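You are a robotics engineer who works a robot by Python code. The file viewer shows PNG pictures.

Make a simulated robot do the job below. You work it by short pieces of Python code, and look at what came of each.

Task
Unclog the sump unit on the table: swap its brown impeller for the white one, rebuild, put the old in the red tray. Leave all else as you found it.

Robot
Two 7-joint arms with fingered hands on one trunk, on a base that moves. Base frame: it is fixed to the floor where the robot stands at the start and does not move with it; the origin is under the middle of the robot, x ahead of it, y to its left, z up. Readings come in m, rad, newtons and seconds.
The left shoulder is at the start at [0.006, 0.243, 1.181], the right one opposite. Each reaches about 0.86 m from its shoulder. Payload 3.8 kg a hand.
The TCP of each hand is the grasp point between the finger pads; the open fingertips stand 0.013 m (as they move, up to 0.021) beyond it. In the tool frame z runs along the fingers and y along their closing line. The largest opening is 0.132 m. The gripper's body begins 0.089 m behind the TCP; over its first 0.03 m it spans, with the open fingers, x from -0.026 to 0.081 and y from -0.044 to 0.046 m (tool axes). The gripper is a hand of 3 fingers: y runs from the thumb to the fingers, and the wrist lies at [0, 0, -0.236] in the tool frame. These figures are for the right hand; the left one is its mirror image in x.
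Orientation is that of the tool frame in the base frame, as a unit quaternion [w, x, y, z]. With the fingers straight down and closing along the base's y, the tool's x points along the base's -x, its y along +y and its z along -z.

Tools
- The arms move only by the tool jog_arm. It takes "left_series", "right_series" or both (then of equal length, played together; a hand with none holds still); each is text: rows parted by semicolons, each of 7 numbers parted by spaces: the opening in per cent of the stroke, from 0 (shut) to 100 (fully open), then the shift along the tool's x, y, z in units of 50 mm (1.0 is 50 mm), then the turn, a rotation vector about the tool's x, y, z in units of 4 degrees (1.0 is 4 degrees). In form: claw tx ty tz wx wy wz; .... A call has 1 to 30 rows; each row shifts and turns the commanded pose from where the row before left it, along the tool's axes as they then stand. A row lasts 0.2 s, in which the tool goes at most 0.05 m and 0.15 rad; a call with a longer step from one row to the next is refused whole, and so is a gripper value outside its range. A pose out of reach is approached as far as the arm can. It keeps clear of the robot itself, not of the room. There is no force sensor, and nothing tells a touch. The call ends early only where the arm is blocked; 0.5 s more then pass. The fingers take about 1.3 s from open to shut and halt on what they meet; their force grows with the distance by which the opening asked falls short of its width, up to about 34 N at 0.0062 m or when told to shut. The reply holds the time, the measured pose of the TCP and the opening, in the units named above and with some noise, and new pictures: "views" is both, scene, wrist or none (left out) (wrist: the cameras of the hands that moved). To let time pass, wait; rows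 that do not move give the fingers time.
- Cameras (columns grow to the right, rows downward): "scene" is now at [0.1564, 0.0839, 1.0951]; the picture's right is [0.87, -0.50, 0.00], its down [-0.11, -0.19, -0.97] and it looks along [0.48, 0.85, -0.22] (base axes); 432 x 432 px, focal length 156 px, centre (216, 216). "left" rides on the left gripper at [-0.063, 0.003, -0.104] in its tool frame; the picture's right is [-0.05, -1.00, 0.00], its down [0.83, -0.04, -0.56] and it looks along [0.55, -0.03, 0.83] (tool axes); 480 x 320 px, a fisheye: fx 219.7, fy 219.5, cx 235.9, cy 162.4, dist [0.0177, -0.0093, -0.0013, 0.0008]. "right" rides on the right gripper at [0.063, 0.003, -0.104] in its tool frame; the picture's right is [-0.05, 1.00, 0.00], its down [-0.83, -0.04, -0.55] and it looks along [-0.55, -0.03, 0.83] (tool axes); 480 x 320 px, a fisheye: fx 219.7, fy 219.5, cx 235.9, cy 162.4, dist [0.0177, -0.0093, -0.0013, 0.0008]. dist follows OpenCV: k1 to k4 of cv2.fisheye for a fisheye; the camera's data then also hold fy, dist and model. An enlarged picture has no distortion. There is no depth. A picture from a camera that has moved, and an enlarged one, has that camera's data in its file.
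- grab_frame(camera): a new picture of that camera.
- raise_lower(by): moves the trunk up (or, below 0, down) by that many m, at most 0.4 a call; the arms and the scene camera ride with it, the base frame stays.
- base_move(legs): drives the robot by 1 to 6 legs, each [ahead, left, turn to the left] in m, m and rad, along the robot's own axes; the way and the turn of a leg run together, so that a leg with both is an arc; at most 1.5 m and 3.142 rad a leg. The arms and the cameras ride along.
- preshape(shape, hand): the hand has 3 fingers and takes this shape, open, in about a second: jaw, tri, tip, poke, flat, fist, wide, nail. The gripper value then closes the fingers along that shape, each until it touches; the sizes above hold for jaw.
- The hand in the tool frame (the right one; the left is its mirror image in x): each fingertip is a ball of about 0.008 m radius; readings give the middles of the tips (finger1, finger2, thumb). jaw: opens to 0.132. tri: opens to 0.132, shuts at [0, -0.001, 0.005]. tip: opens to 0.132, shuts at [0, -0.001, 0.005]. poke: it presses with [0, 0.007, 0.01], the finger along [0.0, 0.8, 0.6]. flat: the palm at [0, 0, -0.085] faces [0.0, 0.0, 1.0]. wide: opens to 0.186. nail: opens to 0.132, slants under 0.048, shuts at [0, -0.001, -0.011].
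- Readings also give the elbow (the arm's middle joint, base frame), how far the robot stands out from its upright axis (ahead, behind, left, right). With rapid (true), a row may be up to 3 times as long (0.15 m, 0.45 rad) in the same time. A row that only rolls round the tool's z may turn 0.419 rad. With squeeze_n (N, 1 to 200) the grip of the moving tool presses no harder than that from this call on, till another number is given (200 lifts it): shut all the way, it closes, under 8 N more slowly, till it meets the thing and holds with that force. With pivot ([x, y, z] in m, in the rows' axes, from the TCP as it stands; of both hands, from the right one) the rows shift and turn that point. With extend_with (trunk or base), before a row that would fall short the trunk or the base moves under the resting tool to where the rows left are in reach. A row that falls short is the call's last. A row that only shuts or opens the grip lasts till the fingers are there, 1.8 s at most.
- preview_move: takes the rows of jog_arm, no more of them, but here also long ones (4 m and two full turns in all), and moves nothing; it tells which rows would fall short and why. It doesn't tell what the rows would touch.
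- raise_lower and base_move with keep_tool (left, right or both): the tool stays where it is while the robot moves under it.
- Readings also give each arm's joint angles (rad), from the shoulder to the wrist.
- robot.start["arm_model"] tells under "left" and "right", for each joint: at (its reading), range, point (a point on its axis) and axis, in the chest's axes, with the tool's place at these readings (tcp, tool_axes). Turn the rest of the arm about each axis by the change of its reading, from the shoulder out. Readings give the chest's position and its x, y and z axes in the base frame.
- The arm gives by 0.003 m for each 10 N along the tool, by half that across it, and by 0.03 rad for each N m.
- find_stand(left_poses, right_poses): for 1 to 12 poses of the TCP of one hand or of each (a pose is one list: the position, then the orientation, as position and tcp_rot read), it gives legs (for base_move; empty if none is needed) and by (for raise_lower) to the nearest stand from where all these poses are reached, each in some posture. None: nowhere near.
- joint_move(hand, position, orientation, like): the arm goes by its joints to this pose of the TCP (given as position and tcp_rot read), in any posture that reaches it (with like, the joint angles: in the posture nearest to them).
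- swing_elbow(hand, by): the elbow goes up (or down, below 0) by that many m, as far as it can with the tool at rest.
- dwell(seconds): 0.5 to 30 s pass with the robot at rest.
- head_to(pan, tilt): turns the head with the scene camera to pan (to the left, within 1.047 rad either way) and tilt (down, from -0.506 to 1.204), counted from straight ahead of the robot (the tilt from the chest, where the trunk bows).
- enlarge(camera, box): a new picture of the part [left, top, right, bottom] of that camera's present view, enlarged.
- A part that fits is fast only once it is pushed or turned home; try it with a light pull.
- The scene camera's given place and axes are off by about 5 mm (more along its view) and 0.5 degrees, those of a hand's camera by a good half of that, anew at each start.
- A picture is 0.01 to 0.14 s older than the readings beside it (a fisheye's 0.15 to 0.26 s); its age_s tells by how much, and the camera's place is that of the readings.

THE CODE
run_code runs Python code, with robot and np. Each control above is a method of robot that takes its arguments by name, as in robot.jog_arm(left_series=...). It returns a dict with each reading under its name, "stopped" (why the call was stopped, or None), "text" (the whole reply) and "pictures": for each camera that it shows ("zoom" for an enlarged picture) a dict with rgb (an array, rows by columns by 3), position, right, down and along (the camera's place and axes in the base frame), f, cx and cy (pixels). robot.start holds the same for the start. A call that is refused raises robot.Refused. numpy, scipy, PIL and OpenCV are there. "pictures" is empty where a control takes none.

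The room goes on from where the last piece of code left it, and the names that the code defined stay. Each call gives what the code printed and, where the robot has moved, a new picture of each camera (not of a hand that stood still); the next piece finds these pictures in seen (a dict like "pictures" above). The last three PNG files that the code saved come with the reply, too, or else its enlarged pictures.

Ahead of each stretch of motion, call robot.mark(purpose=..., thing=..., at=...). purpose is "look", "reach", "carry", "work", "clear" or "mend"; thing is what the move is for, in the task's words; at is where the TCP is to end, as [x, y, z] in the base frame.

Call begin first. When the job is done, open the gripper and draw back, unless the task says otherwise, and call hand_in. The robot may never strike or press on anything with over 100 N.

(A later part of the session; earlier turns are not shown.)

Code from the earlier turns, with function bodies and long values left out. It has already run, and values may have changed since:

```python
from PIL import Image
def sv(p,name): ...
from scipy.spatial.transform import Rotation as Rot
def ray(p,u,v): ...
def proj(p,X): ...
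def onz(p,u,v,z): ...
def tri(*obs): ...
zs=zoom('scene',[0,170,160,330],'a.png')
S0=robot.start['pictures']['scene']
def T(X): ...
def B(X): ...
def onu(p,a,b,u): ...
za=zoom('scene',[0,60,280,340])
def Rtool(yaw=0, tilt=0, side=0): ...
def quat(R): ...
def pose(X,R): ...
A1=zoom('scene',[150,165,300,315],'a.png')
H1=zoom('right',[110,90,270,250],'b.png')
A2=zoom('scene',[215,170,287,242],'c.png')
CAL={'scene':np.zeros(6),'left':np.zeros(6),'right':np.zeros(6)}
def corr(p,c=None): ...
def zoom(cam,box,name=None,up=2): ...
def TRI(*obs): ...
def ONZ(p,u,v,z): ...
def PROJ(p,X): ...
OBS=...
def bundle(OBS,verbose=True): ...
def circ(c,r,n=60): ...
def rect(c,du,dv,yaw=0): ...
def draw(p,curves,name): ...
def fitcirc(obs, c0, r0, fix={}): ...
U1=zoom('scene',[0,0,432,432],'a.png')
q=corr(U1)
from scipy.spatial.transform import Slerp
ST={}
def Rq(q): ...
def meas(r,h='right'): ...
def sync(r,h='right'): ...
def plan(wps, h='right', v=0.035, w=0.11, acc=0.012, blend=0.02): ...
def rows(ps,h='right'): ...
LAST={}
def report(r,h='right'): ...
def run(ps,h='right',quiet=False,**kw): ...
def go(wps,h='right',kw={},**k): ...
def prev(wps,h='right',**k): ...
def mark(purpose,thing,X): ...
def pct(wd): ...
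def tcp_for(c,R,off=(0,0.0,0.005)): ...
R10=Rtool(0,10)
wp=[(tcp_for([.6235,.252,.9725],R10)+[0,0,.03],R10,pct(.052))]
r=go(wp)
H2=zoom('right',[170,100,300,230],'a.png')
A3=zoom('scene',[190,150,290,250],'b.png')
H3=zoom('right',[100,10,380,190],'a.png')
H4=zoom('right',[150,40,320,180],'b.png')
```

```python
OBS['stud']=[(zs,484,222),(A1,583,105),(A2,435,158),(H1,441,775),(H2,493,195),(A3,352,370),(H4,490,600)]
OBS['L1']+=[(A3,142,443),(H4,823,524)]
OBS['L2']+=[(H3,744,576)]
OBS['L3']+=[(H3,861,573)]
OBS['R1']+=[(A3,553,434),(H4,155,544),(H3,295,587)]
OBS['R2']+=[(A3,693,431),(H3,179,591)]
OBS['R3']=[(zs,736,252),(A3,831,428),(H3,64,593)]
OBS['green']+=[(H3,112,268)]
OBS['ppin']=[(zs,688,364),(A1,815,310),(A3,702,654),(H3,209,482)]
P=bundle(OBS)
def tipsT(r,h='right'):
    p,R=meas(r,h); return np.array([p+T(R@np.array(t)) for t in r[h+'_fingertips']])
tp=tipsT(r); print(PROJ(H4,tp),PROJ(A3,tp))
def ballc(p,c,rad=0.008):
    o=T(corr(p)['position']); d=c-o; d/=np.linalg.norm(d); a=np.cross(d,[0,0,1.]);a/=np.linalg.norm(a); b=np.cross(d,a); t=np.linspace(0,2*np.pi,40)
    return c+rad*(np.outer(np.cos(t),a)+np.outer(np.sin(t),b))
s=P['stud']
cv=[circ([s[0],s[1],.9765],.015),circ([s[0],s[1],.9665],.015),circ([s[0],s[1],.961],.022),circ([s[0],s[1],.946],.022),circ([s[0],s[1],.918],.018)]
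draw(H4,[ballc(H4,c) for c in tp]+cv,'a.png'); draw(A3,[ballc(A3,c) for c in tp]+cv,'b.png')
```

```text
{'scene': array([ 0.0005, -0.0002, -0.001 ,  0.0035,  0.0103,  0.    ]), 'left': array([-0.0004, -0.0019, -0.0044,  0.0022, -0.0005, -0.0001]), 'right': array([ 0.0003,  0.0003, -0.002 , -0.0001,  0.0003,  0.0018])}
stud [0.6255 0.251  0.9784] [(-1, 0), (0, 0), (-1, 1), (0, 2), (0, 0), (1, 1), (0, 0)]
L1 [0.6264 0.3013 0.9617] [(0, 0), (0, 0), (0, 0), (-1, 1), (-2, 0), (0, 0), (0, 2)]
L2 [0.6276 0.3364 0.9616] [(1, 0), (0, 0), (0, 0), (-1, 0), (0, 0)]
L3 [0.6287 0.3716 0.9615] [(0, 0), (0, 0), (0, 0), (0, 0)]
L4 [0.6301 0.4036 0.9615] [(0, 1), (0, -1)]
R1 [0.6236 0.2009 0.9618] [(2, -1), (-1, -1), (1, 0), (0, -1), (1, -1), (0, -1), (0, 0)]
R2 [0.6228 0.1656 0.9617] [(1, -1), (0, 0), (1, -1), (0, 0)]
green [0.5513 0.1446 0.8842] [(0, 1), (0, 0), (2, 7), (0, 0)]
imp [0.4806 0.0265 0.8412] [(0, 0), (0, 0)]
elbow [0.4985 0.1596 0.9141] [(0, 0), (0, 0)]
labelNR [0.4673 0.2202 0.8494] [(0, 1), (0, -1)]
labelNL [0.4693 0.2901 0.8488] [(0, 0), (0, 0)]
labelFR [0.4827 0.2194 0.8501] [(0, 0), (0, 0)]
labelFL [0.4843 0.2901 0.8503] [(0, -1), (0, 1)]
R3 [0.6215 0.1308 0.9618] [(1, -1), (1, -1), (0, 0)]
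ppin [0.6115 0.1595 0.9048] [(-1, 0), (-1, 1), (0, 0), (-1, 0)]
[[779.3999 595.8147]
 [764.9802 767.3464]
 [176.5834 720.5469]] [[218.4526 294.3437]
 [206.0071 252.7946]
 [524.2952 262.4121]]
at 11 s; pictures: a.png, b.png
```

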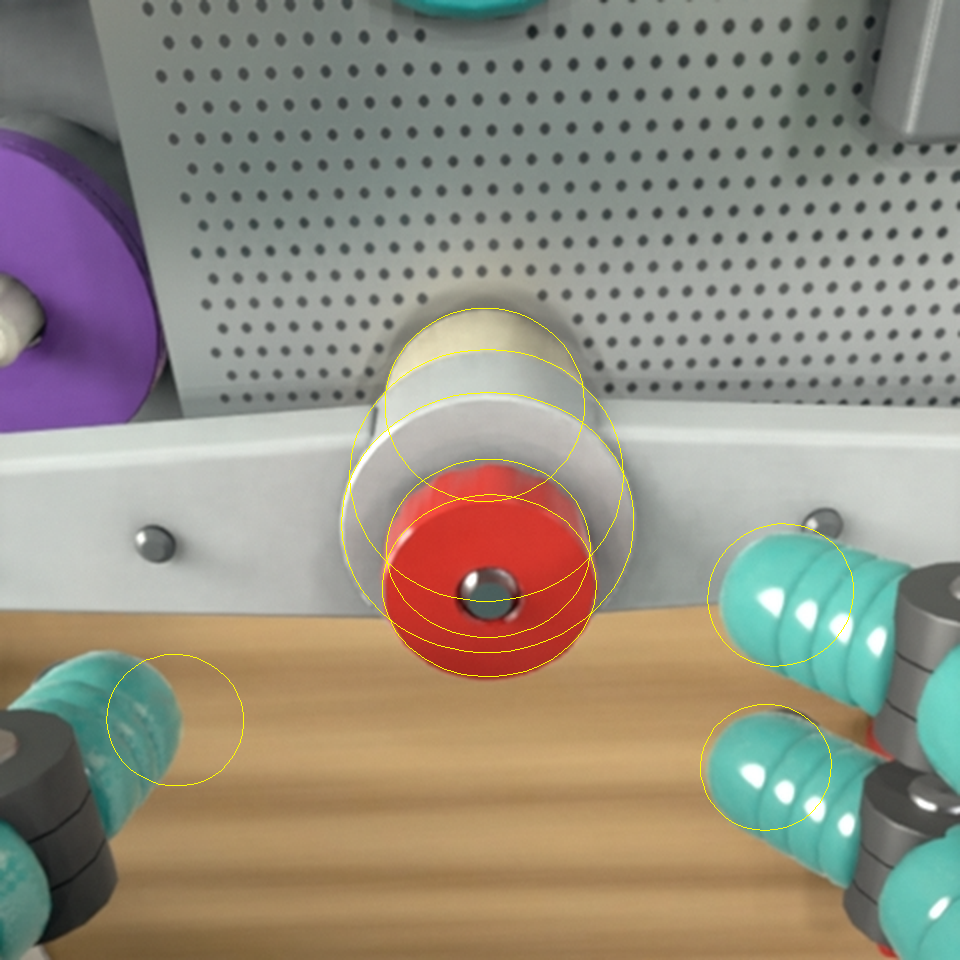

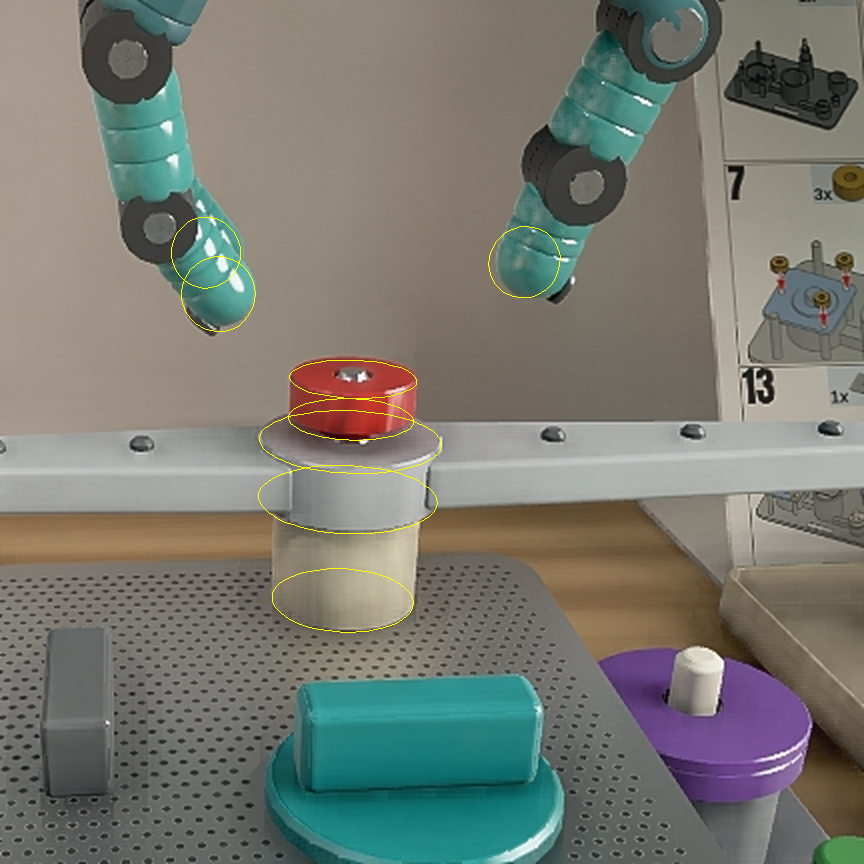

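```python
r=robot.dwell(seconds=0.5); report(r)
H5=zoom('right',[150,40,320,180]); print(T(H5['position']),T(H4['position']),H5['age_s'])
tp=tipsT(r)
draw(H5,[ballc(H5,c) for c in tp]+cv,'a.png')
```

```text
t 11.4 stop None | tcp [0.6227 0.2509 1.0076] err mm [ 0.1 -1.1  0.2] rot deg [-0.02  0.15  0.14] | w 0.0499 | elbow [ 0.448 -0.015  1.257]
  tips [[0.0115, 0.0333, 0.0046], [-0.012, 0.033, 0.0049], [0.0003, -0.0349, 0.0044]] q [1.742, 0.792, -1.379, 1.635, 1.58, -1.443, -0.356]
[0.5439 0.2528 1.1003] [0.5439 0.2529 1.1003] 0.214
at 11 s; pictures: scene, right, a.png
```

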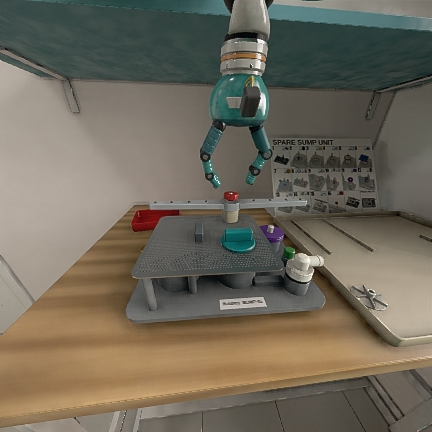

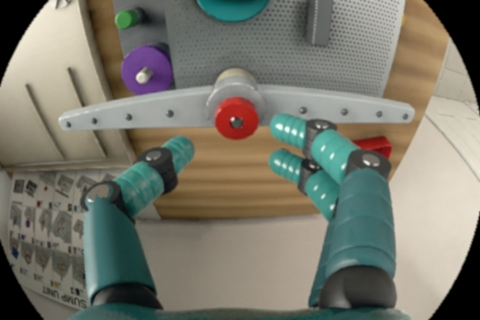

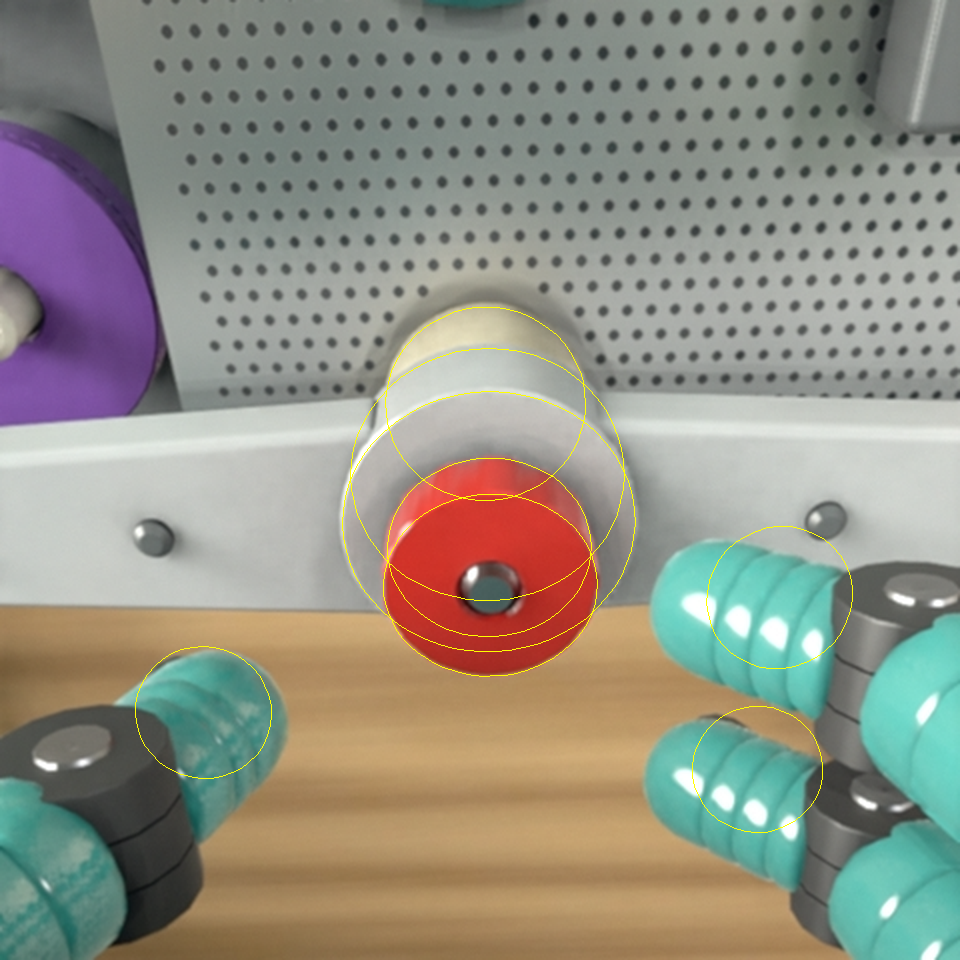

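```python
r=robot.dwell(seconds=0.7); report(r)
H5=zoom('right',[150,40,320,180]); A3b=zoom('scene',[190,150,290,250])
tp=tipsT(r)
draw(H5,[ballc(H5,c) for c in tp]+cv,'a.png');draw(A3b,[ballc(A3b,c) for c in tp]+cv,'b.png')
```

```text
t 12.1 stop None | tcp [0.6226 0.2508 1.0077] err mm [-0.1 -1.2  0.3] rot deg [-0.02  0.15  0.14] | w 0.0515 | elbow [ 0.448 -0.015  1.257]
  tips [[0.0113, 0.0344, 0.005], [-0.0112, 0.0339, 0.005], [0.0003, -0.0349, 0.0044]] q [1.742, 0.792, -1.379, 1.635, 1.58, -1.443, -0.354]
at 12 s; pictures: scene, a.png, b.png
```

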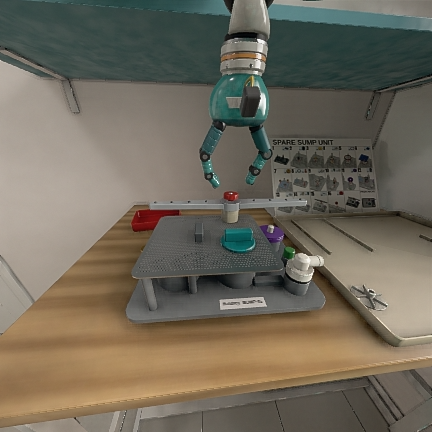

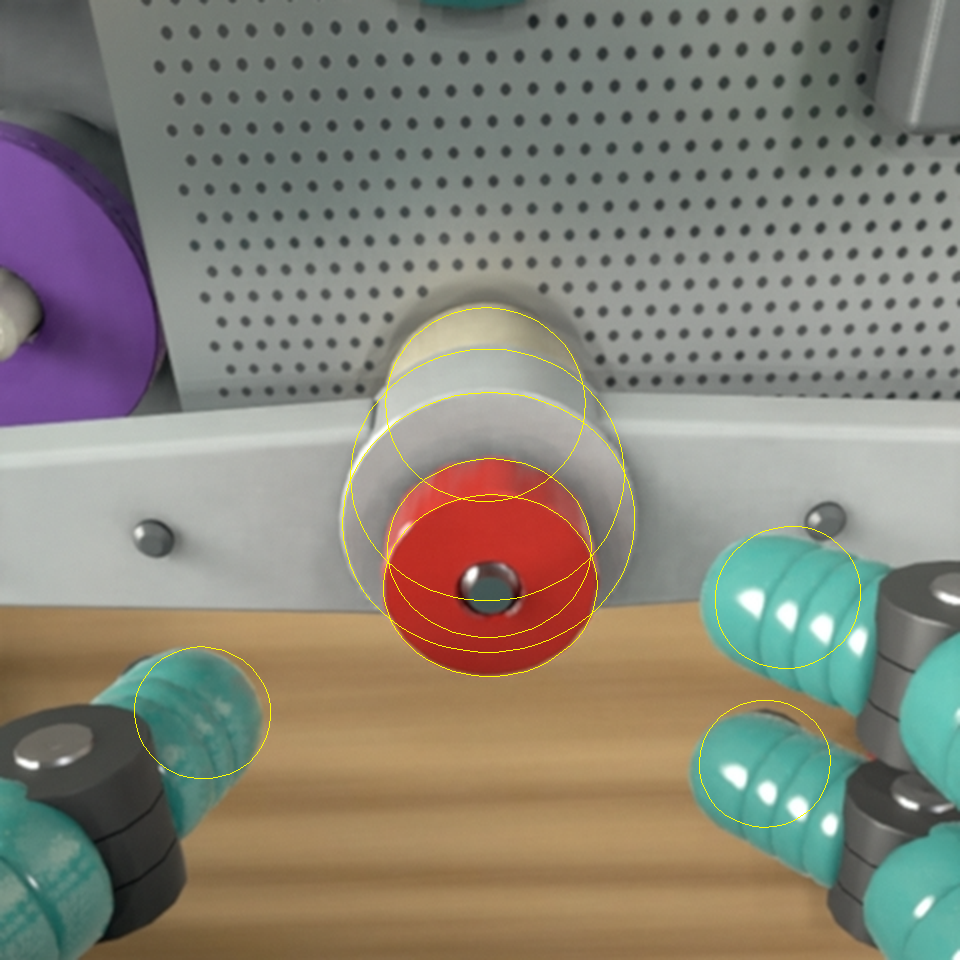

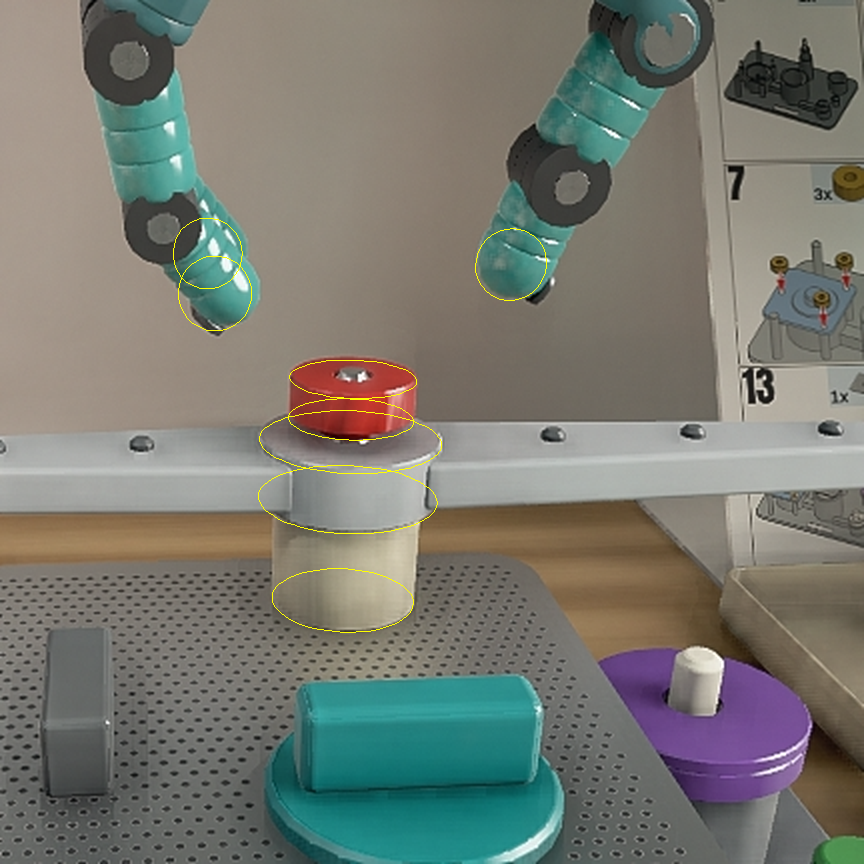

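```python
for k in OBS: OBS[k]=[o for o in OBS[k] if not any(o[0] is h for h in (H2,H3,H4))]
OBS['stud']+=[(H5,490,594)];OBS['L1']+=[(H5,826,520)];OBS['R1']+=[(H5,153,538)]
OBS['green']=[o for o in OBS['green'] if o[0] is not H1]
P=bundle(OBS,False); print(CAL,P['stud'])
def still(n=2,h='right',o=None):
    s=ST[h]; return [(s['p'],s['R'],s['o'] if o is None else o)]*n
def hold(ps,n=2): return ps+[ps[-1]]*n
def err(r=None,h='right'):
    r=r or LAST['r']; return meas(r,h)[0]-ST[h]['p']
def grip(n,o=0,h='right',extra=2):
    s=ST[h]; return run([(s['p'],s['R'],o)]*(1+extra),h,squeeze_n=n)
SP=P['stud'][:2].copy()
e=err(r)
tgt=tcp_for([SP[0],SP[1],.973],R10,(0,.0012,.005))-e
mark('reach','red nut',tgt)
r=run(hold(plan([(tgt,R10,pct(.048))],v=.015,acc=.006),1))
E0=err(r)
r=grip(18)
NUT0=dict(p=ST['right']['p'].copy(),R=R10,m=meas(r),tips=tipsT(r)); print(tipsT(r))
Hn=zoom('right',[150,80,320,250],'a.png'); A=zoom('scene',[195,160,267,232],'b.png')
```

```text
{'scene': array([ 0.0007,  0.0007, -0.0007,  0.0023,  0.0091,  0.0005]), 'left': array([-0.    , -0.0016, -0.0035,  0.0016, -0.0006,  0.0002]), 'right': array([ 0.0007, -0.0006, -0.0002, -0.    , -0.0015,  0.0037])} [0.6247 0.2512 0.9772]
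t 13.1 stop None | tcp [0.6221 0.25   0.9776] err mm [-1.9 -1.2 -0. ] rot deg [-0.02  0.15  0.14] | w 0.0476 | elbow [ 0.451 -0.016  1.24 ]
  tips [[0.0119, 0.0325, 0.0054], [-0.0121, 0.0316, 0.0054], [-0.0003, -0.033, 0.0042]] q [1.693, 0.78, -1.4, 1.641, 1.531, -1.405, -0.344]
t 15.1 stop None | tcp [0.622  0.2499 0.9778] err mm [-1.9 -1.3  0.2] rot deg [0.22 0.21 0.17] | w 0.0228 | elbow [ 0.448 -0.016  1.238]
  tips [[0.012, 0.0191, 0.0061], [-0.0124, 0.0199, 0.0051], [0.0002, -0.0184, 0.0038]] q [1.693, 0.78, -1.398, 1.641, 1.532, -1.403, -0.344]
[[0.6112 0.269  0.9698]
 [0.6351 0.2698 0.975 ]
 [0.6225 0.2315 0.9739]]
at 15 s; pictures: scene, right, a.png, b.png
```

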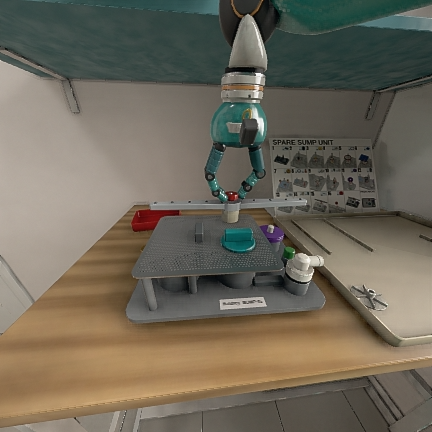

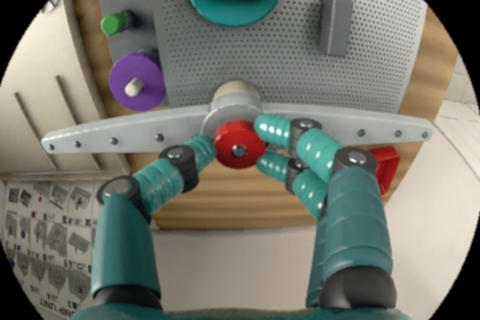

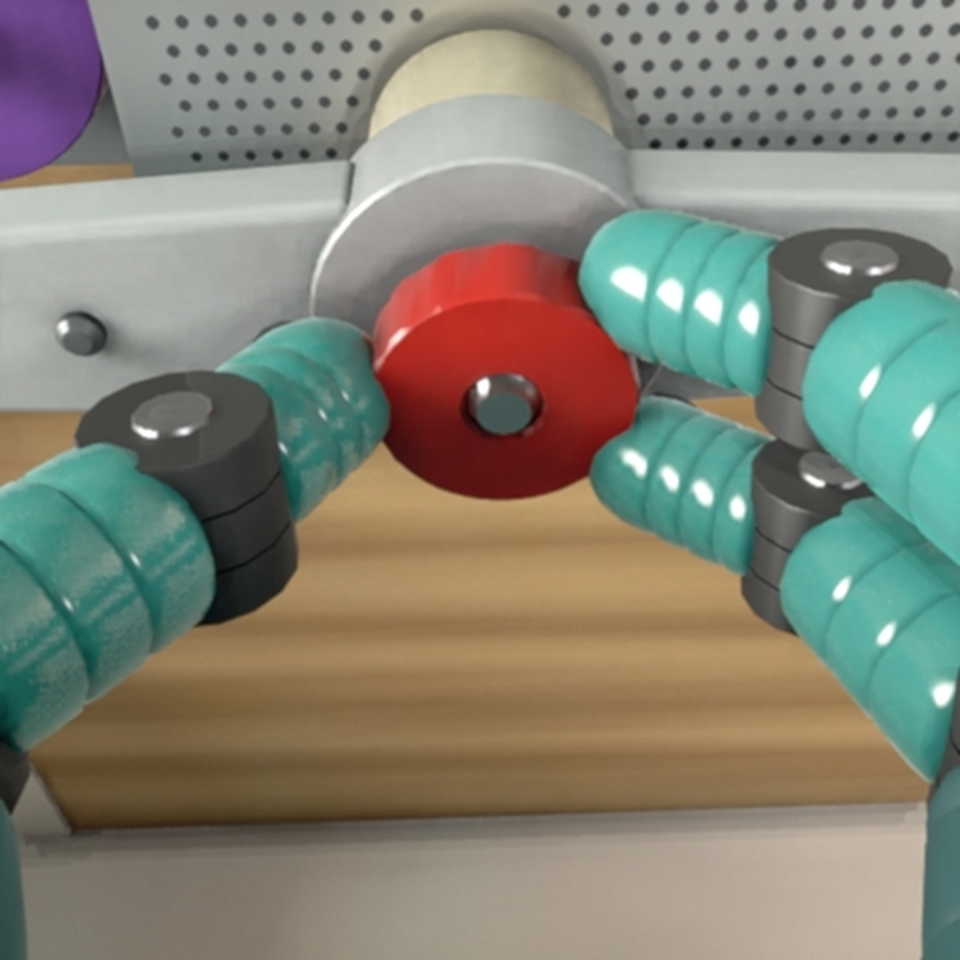

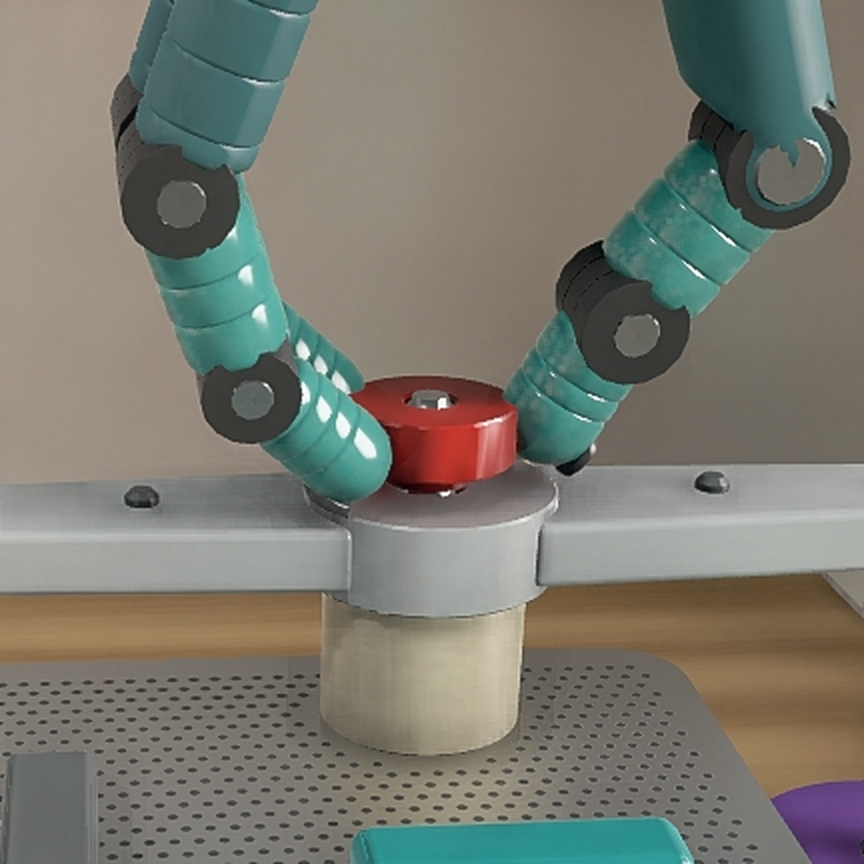

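```python
def rel(d,h='right',v=.01,acc=.004,n=2,o=None,**kw):
    return run(hold(plan([(ST[h]['p']+np.array(d),None,o)],h,v=v,acc=acc),n),h,**kw)
mark('work','red nut',ST['right']['p']+[0,0,.003])
r=rel([0,0,.003],v=.0015,acc=.0015)
zoom('right',[150,80,320,250],'a.png'); A=zoom('scene',[195,160,267,232],'b.png')
```

```text
t 16.3 stop None | tcp [0.623  0.2498 0.9787] err mm [-1.  -1.4 -1.9] rot deg [0.08 0.11 0.29] | w 0.0223 | elbow [ 0.451 -0.014  1.241]
  tips [[0.012, 0.0191, 0.0061], [-0.0124, 0.0199, 0.0051], [0.0002, -0.0184, 0.0038]] q [1.695, 0.78, -1.398, 1.642, 1.532, -1.405, -0.344]
at 16 s; pictures: scene, a.png, b.png
```

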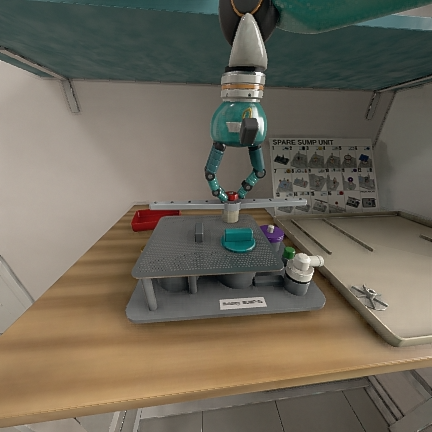

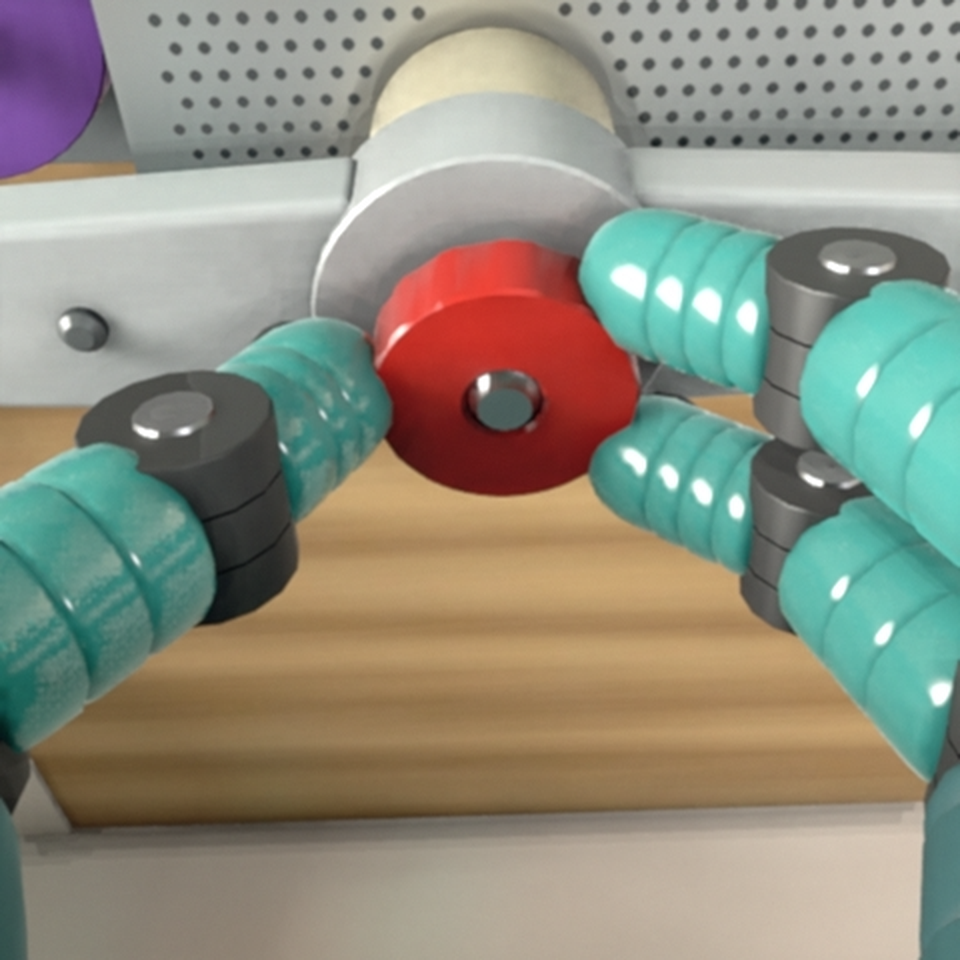

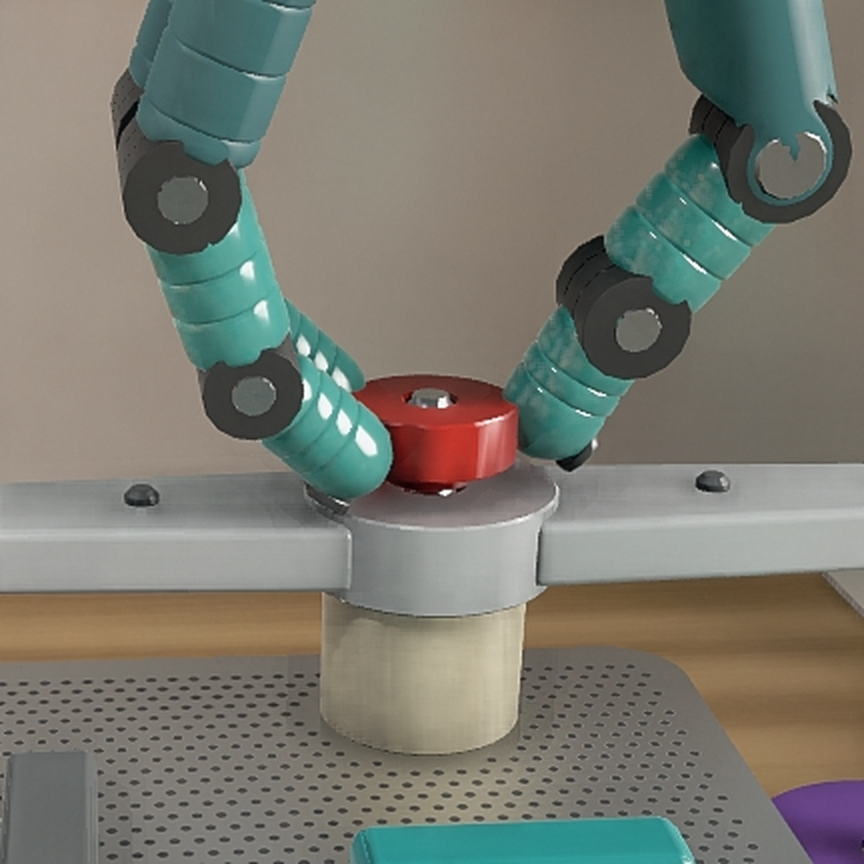

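```python
def twist(c,deg,dz=0,h='right',step=6,n=2,**kw):
    s=ST[h]; N=int(np.ceil(abs(deg)/step))+2; a=(1-np.cos(np.linspace(0,np.pi,N+1)[1:]))/2*0.5+0.5*np.linspace(0,1,N+1)[1:]; ps=[]
    c=np.array([c[0],c[1],0.])
    for f in a:
        Q=Rot.from_euler('z',deg*f,degrees=True).as_matrix()
        ps.append((c+Q@(s['p']-c)+[0,0,dz*f],Q@s['R'],s['o']))
    return run(hold(ps,n),h,**kw)
CN=SP-err(r)[:2]
mark('work','red nut',ST['right']['p'])
r=twist(CN,40,-0.001)
zoom('right',[150,80,320,250],'a.png'); A=zoom('scene',[195,160,267,232],'b.png')
```

```text
t 18.6 stop None | tcp [0.6257 0.2506 0.9787] err mm [ 0.4  0.2 -0.9] rot deg [-0.05 -0.04  0.11] | w 0.0214 | elbow [ 0.445 -0.034  1.232]
  tips [[0.0127, 0.0201, 0.005], [-0.0122, 0.0188, 0.0048], [-0.0001, -0.0173, 0.003]] q [1.644, 0.822, -1.354, 1.621, 1.595, -1.34, -1.119]
at 19 s; pictures: scene, right, a.png, b.png
```

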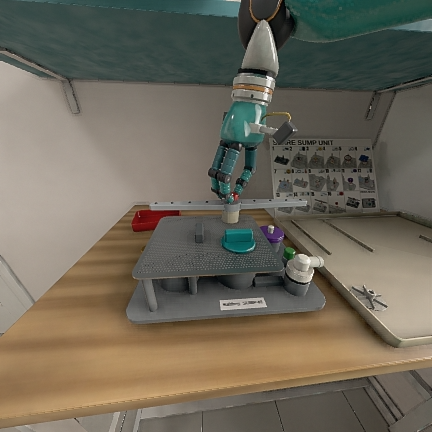

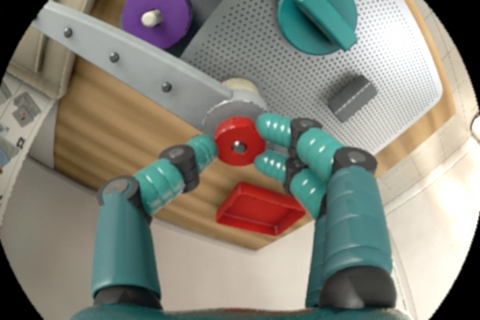

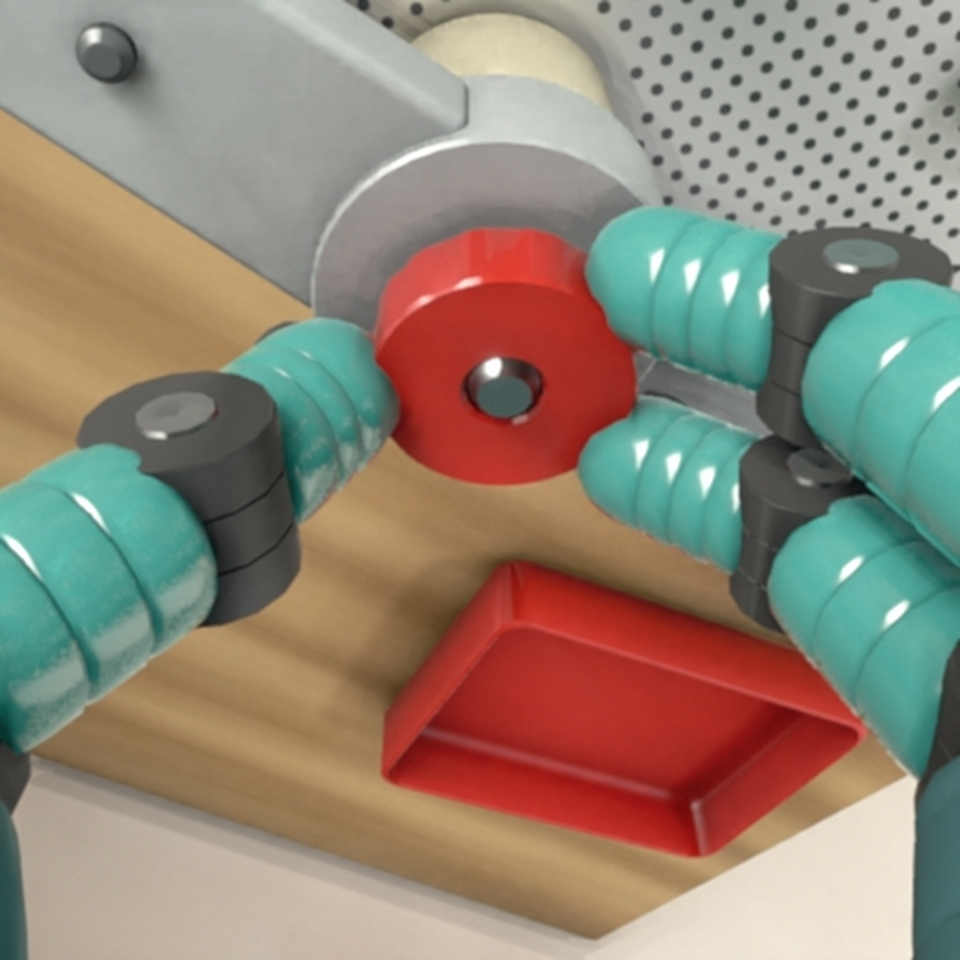

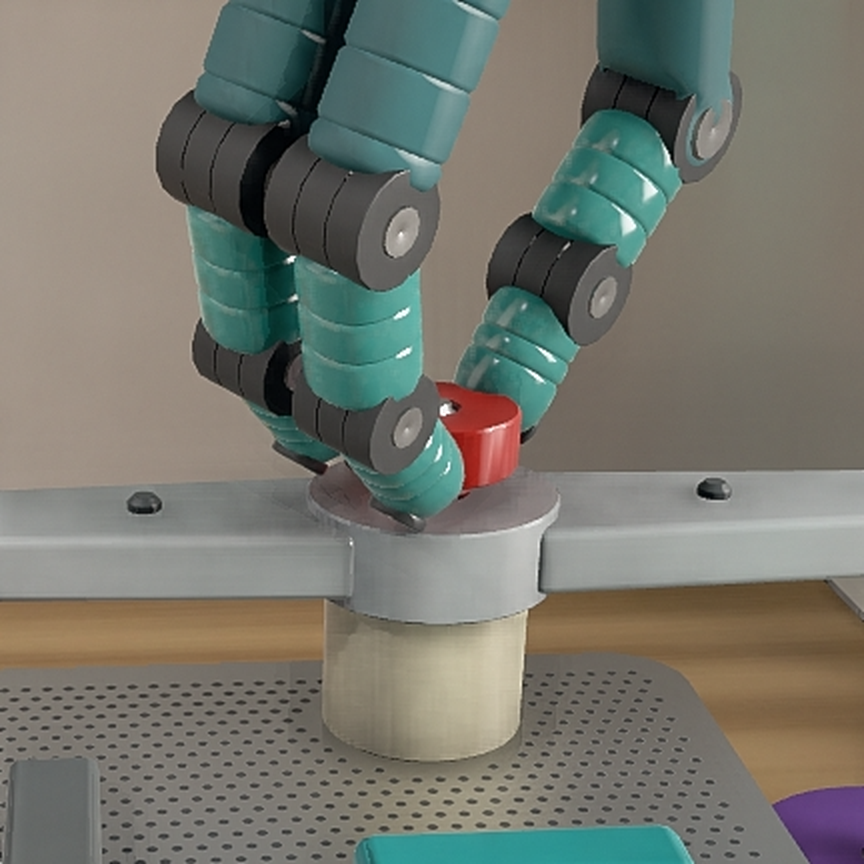

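```python
Hn2=zoom('right',[150,80,320,250])
def crop(p,box,s=3):
    im=Image.fromarray(p['rgb']).crop(box); return im.resize((im.width*s,im.height*s),Image.BICUBIC)
from PIL import ImageOps
def ch(im):
    a=np.array(im).astype(float); g=a[...,1]; g=np.clip((g-15)*3,0,255); return Image.fromarray(np.stack([a[...,0],g,g],-1).astype(np.uint8))
im=Image.new('RGB',(1800,900)); im.paste(ch(crop(Hn,(355,220,655,520))),(0,0)); im.paste(ch(crop(Hn2,(355,206,655,506))),(900,0)); im.save('a.png')
zoom('right',[205,105,275,175],'b.png')
```

```text
at 19 s; pictures: a.png, b.png
```

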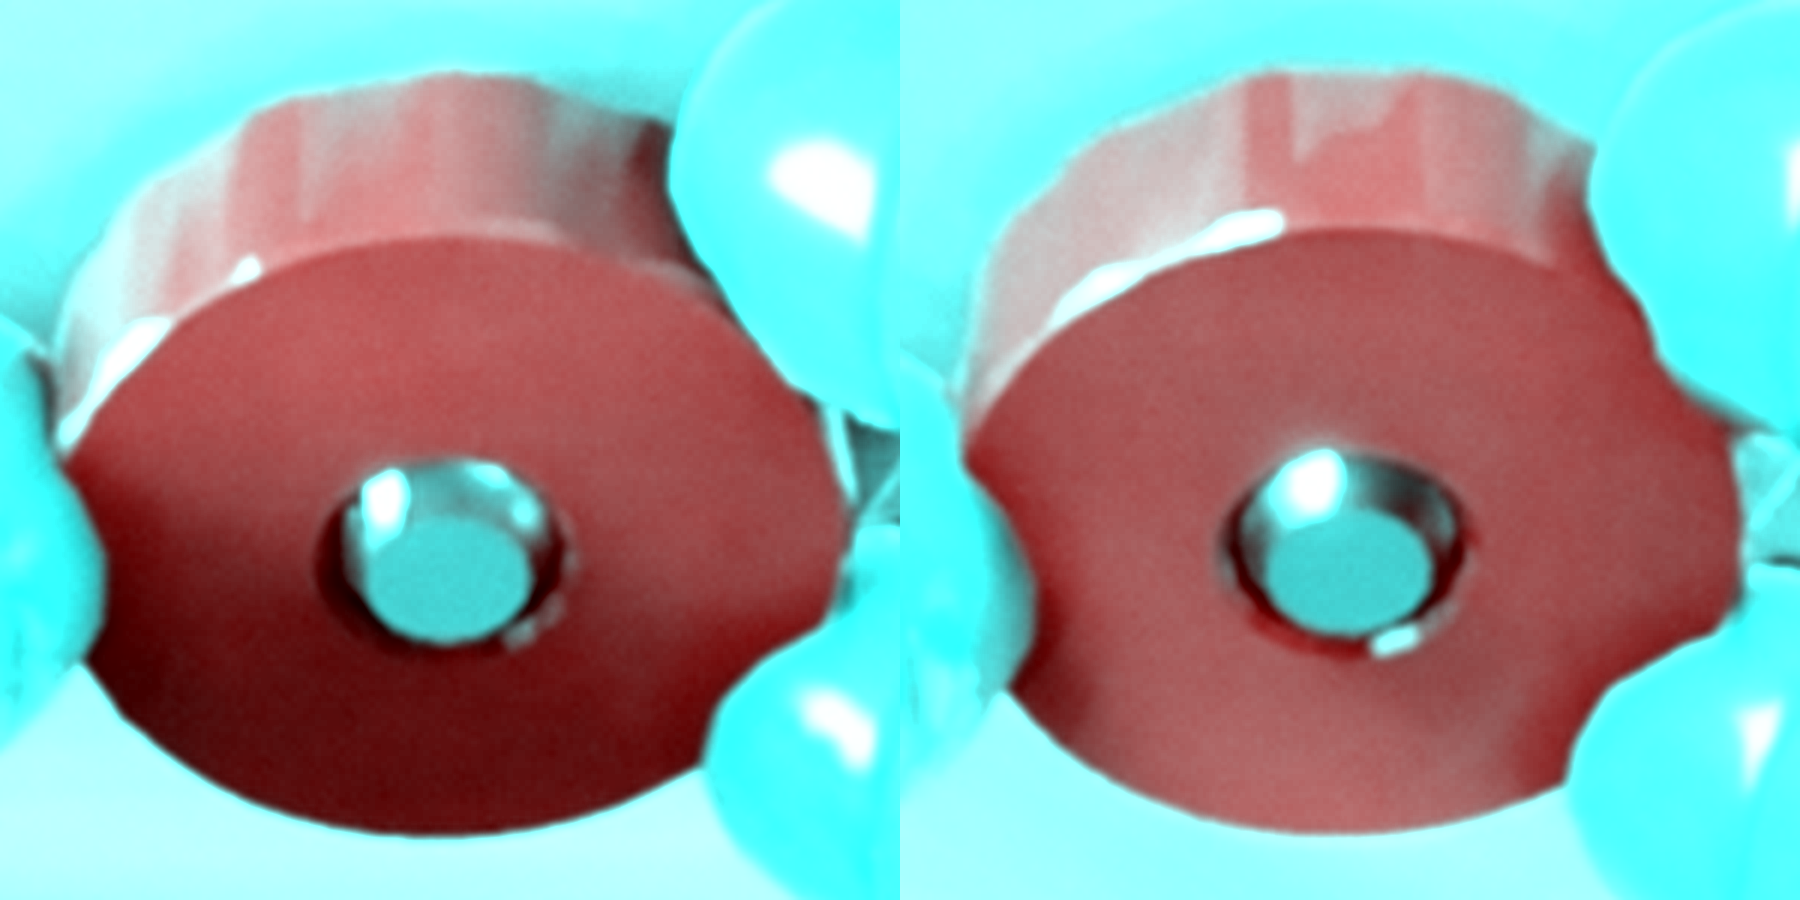

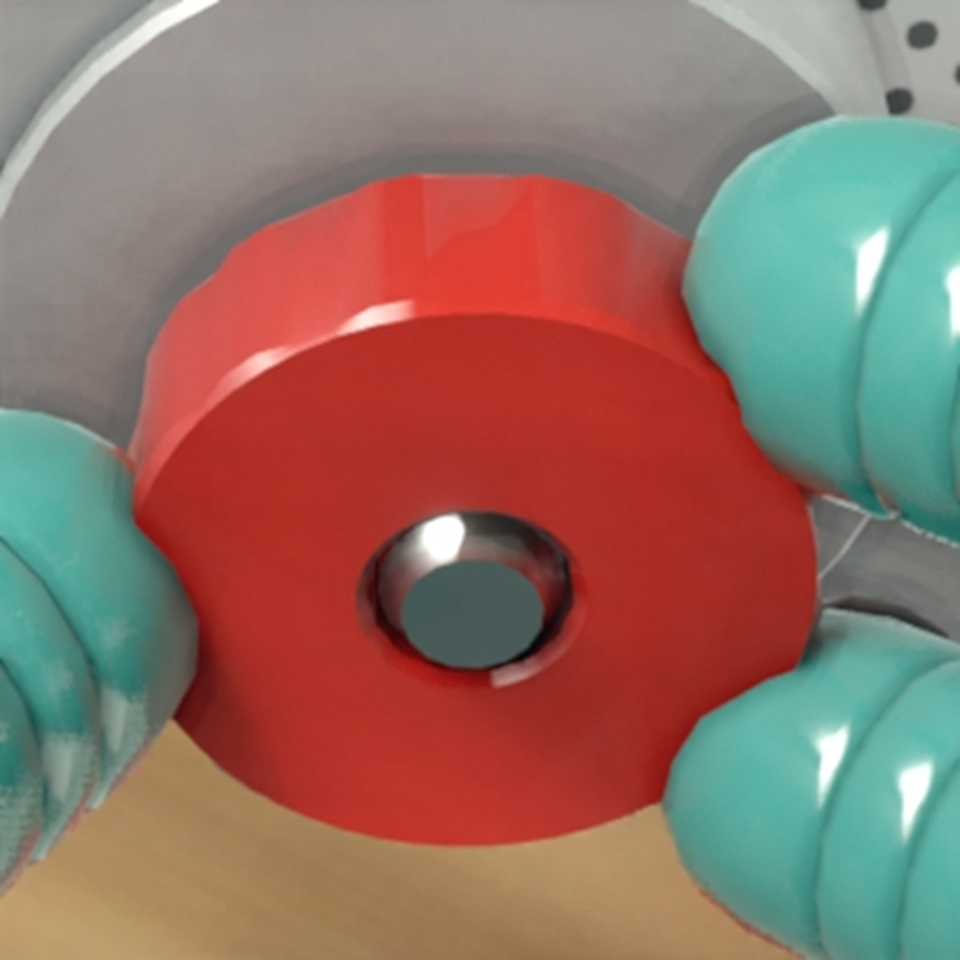

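```python
Hc1=zoom('right',[205,105,275,175])
r=twist(CN,15,-0.001,step=5)
Hc2=zoom('right',[205,105,275,175],'b.png'); A=zoom('scene',[195,160,267,232],'c.png')
im=Image.new('RGB',(1600,800)); im.paste(ch(crop(Hc1,(80,100,880,900),1)),(0,0)); im.paste(ch(crop(Hc2,(80,100,880,900),1)),(800,0)); im.save('a.png')
```

```text
t 20.1 stop None | tcp [0.6258 0.2511 0.9785] err mm [-0.1  0.8 -0.1] rot deg [-0.04 -0.13  0.09] | w 0.0218 | elbow [ 0.443 -0.037  1.228]
  tips [[0.0127, 0.0201, 0.005], [-0.0122, 0.0188, 0.0048], [-0.0001, -0.0173, 0.003]] q [1.621, 0.824, -1.328, 1.597, 1.625, -1.344, -1.417]
at 20 s; pictures: scene, right, b.png, c.png, a.png
```

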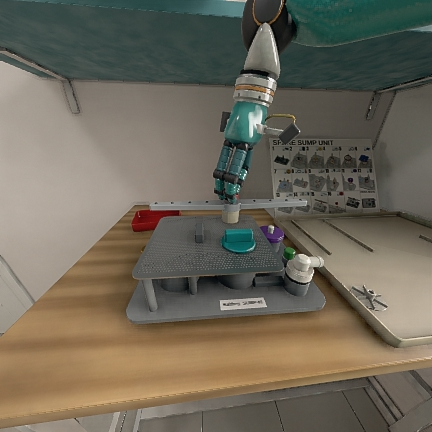

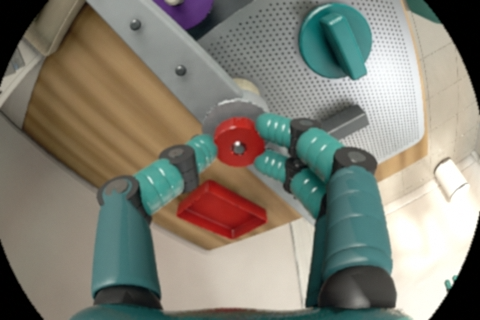

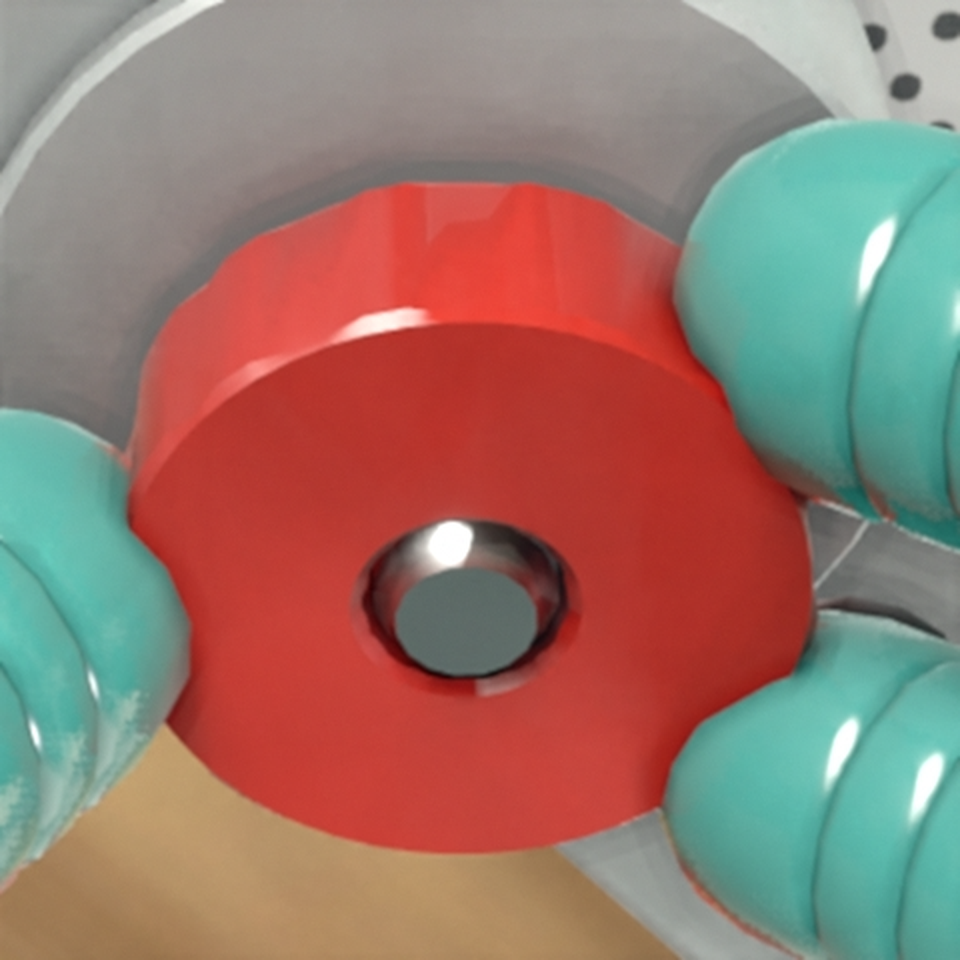

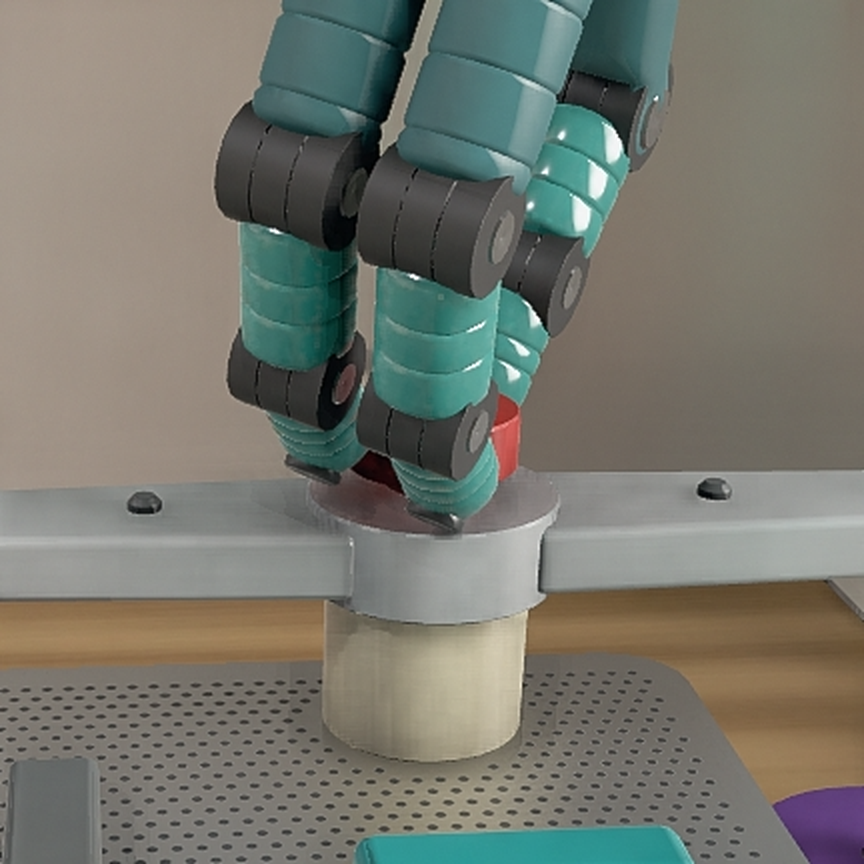

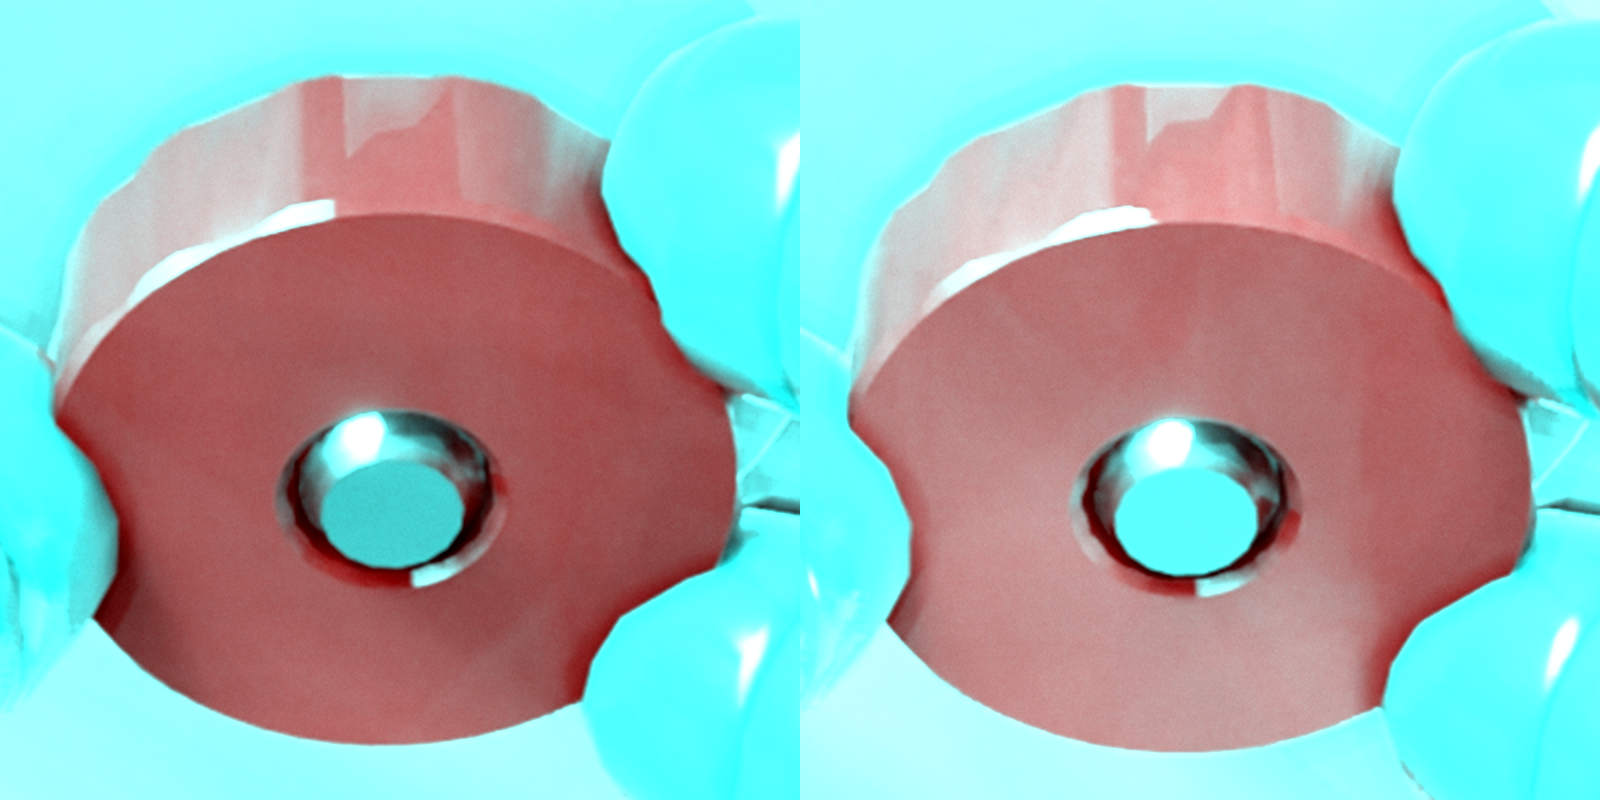

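```python
r=rel([0,0,.003],v=.0015,acc=.0015)
Hc3=zoom('right',[205,105,275,175],'b.png'); A=zoom('scene',[195,160,267,232],'c.png')
print(Hc3['f'],Hn['f'])
```

```text
t 21.2 stop None | tcp [0.6259 0.2511 0.9791] err mm [ 0.   0.7 -2.5] rot deg [-0.18 -0.05  0.09] | w 0.0214 | elbow [ 0.442 -0.035  1.225]
  tips [[0.0127, 0.0201, 0.005], [-0.0122, 0.0188, 0.0048], [-0.0001, -0.0173, 0.003]] q [1.623, 0.822, -1.326, 1.593, 1.627, -1.347, -1.417]
2920.2 1116.8
at 21 s; pictures: scene, b.png, c.png
```

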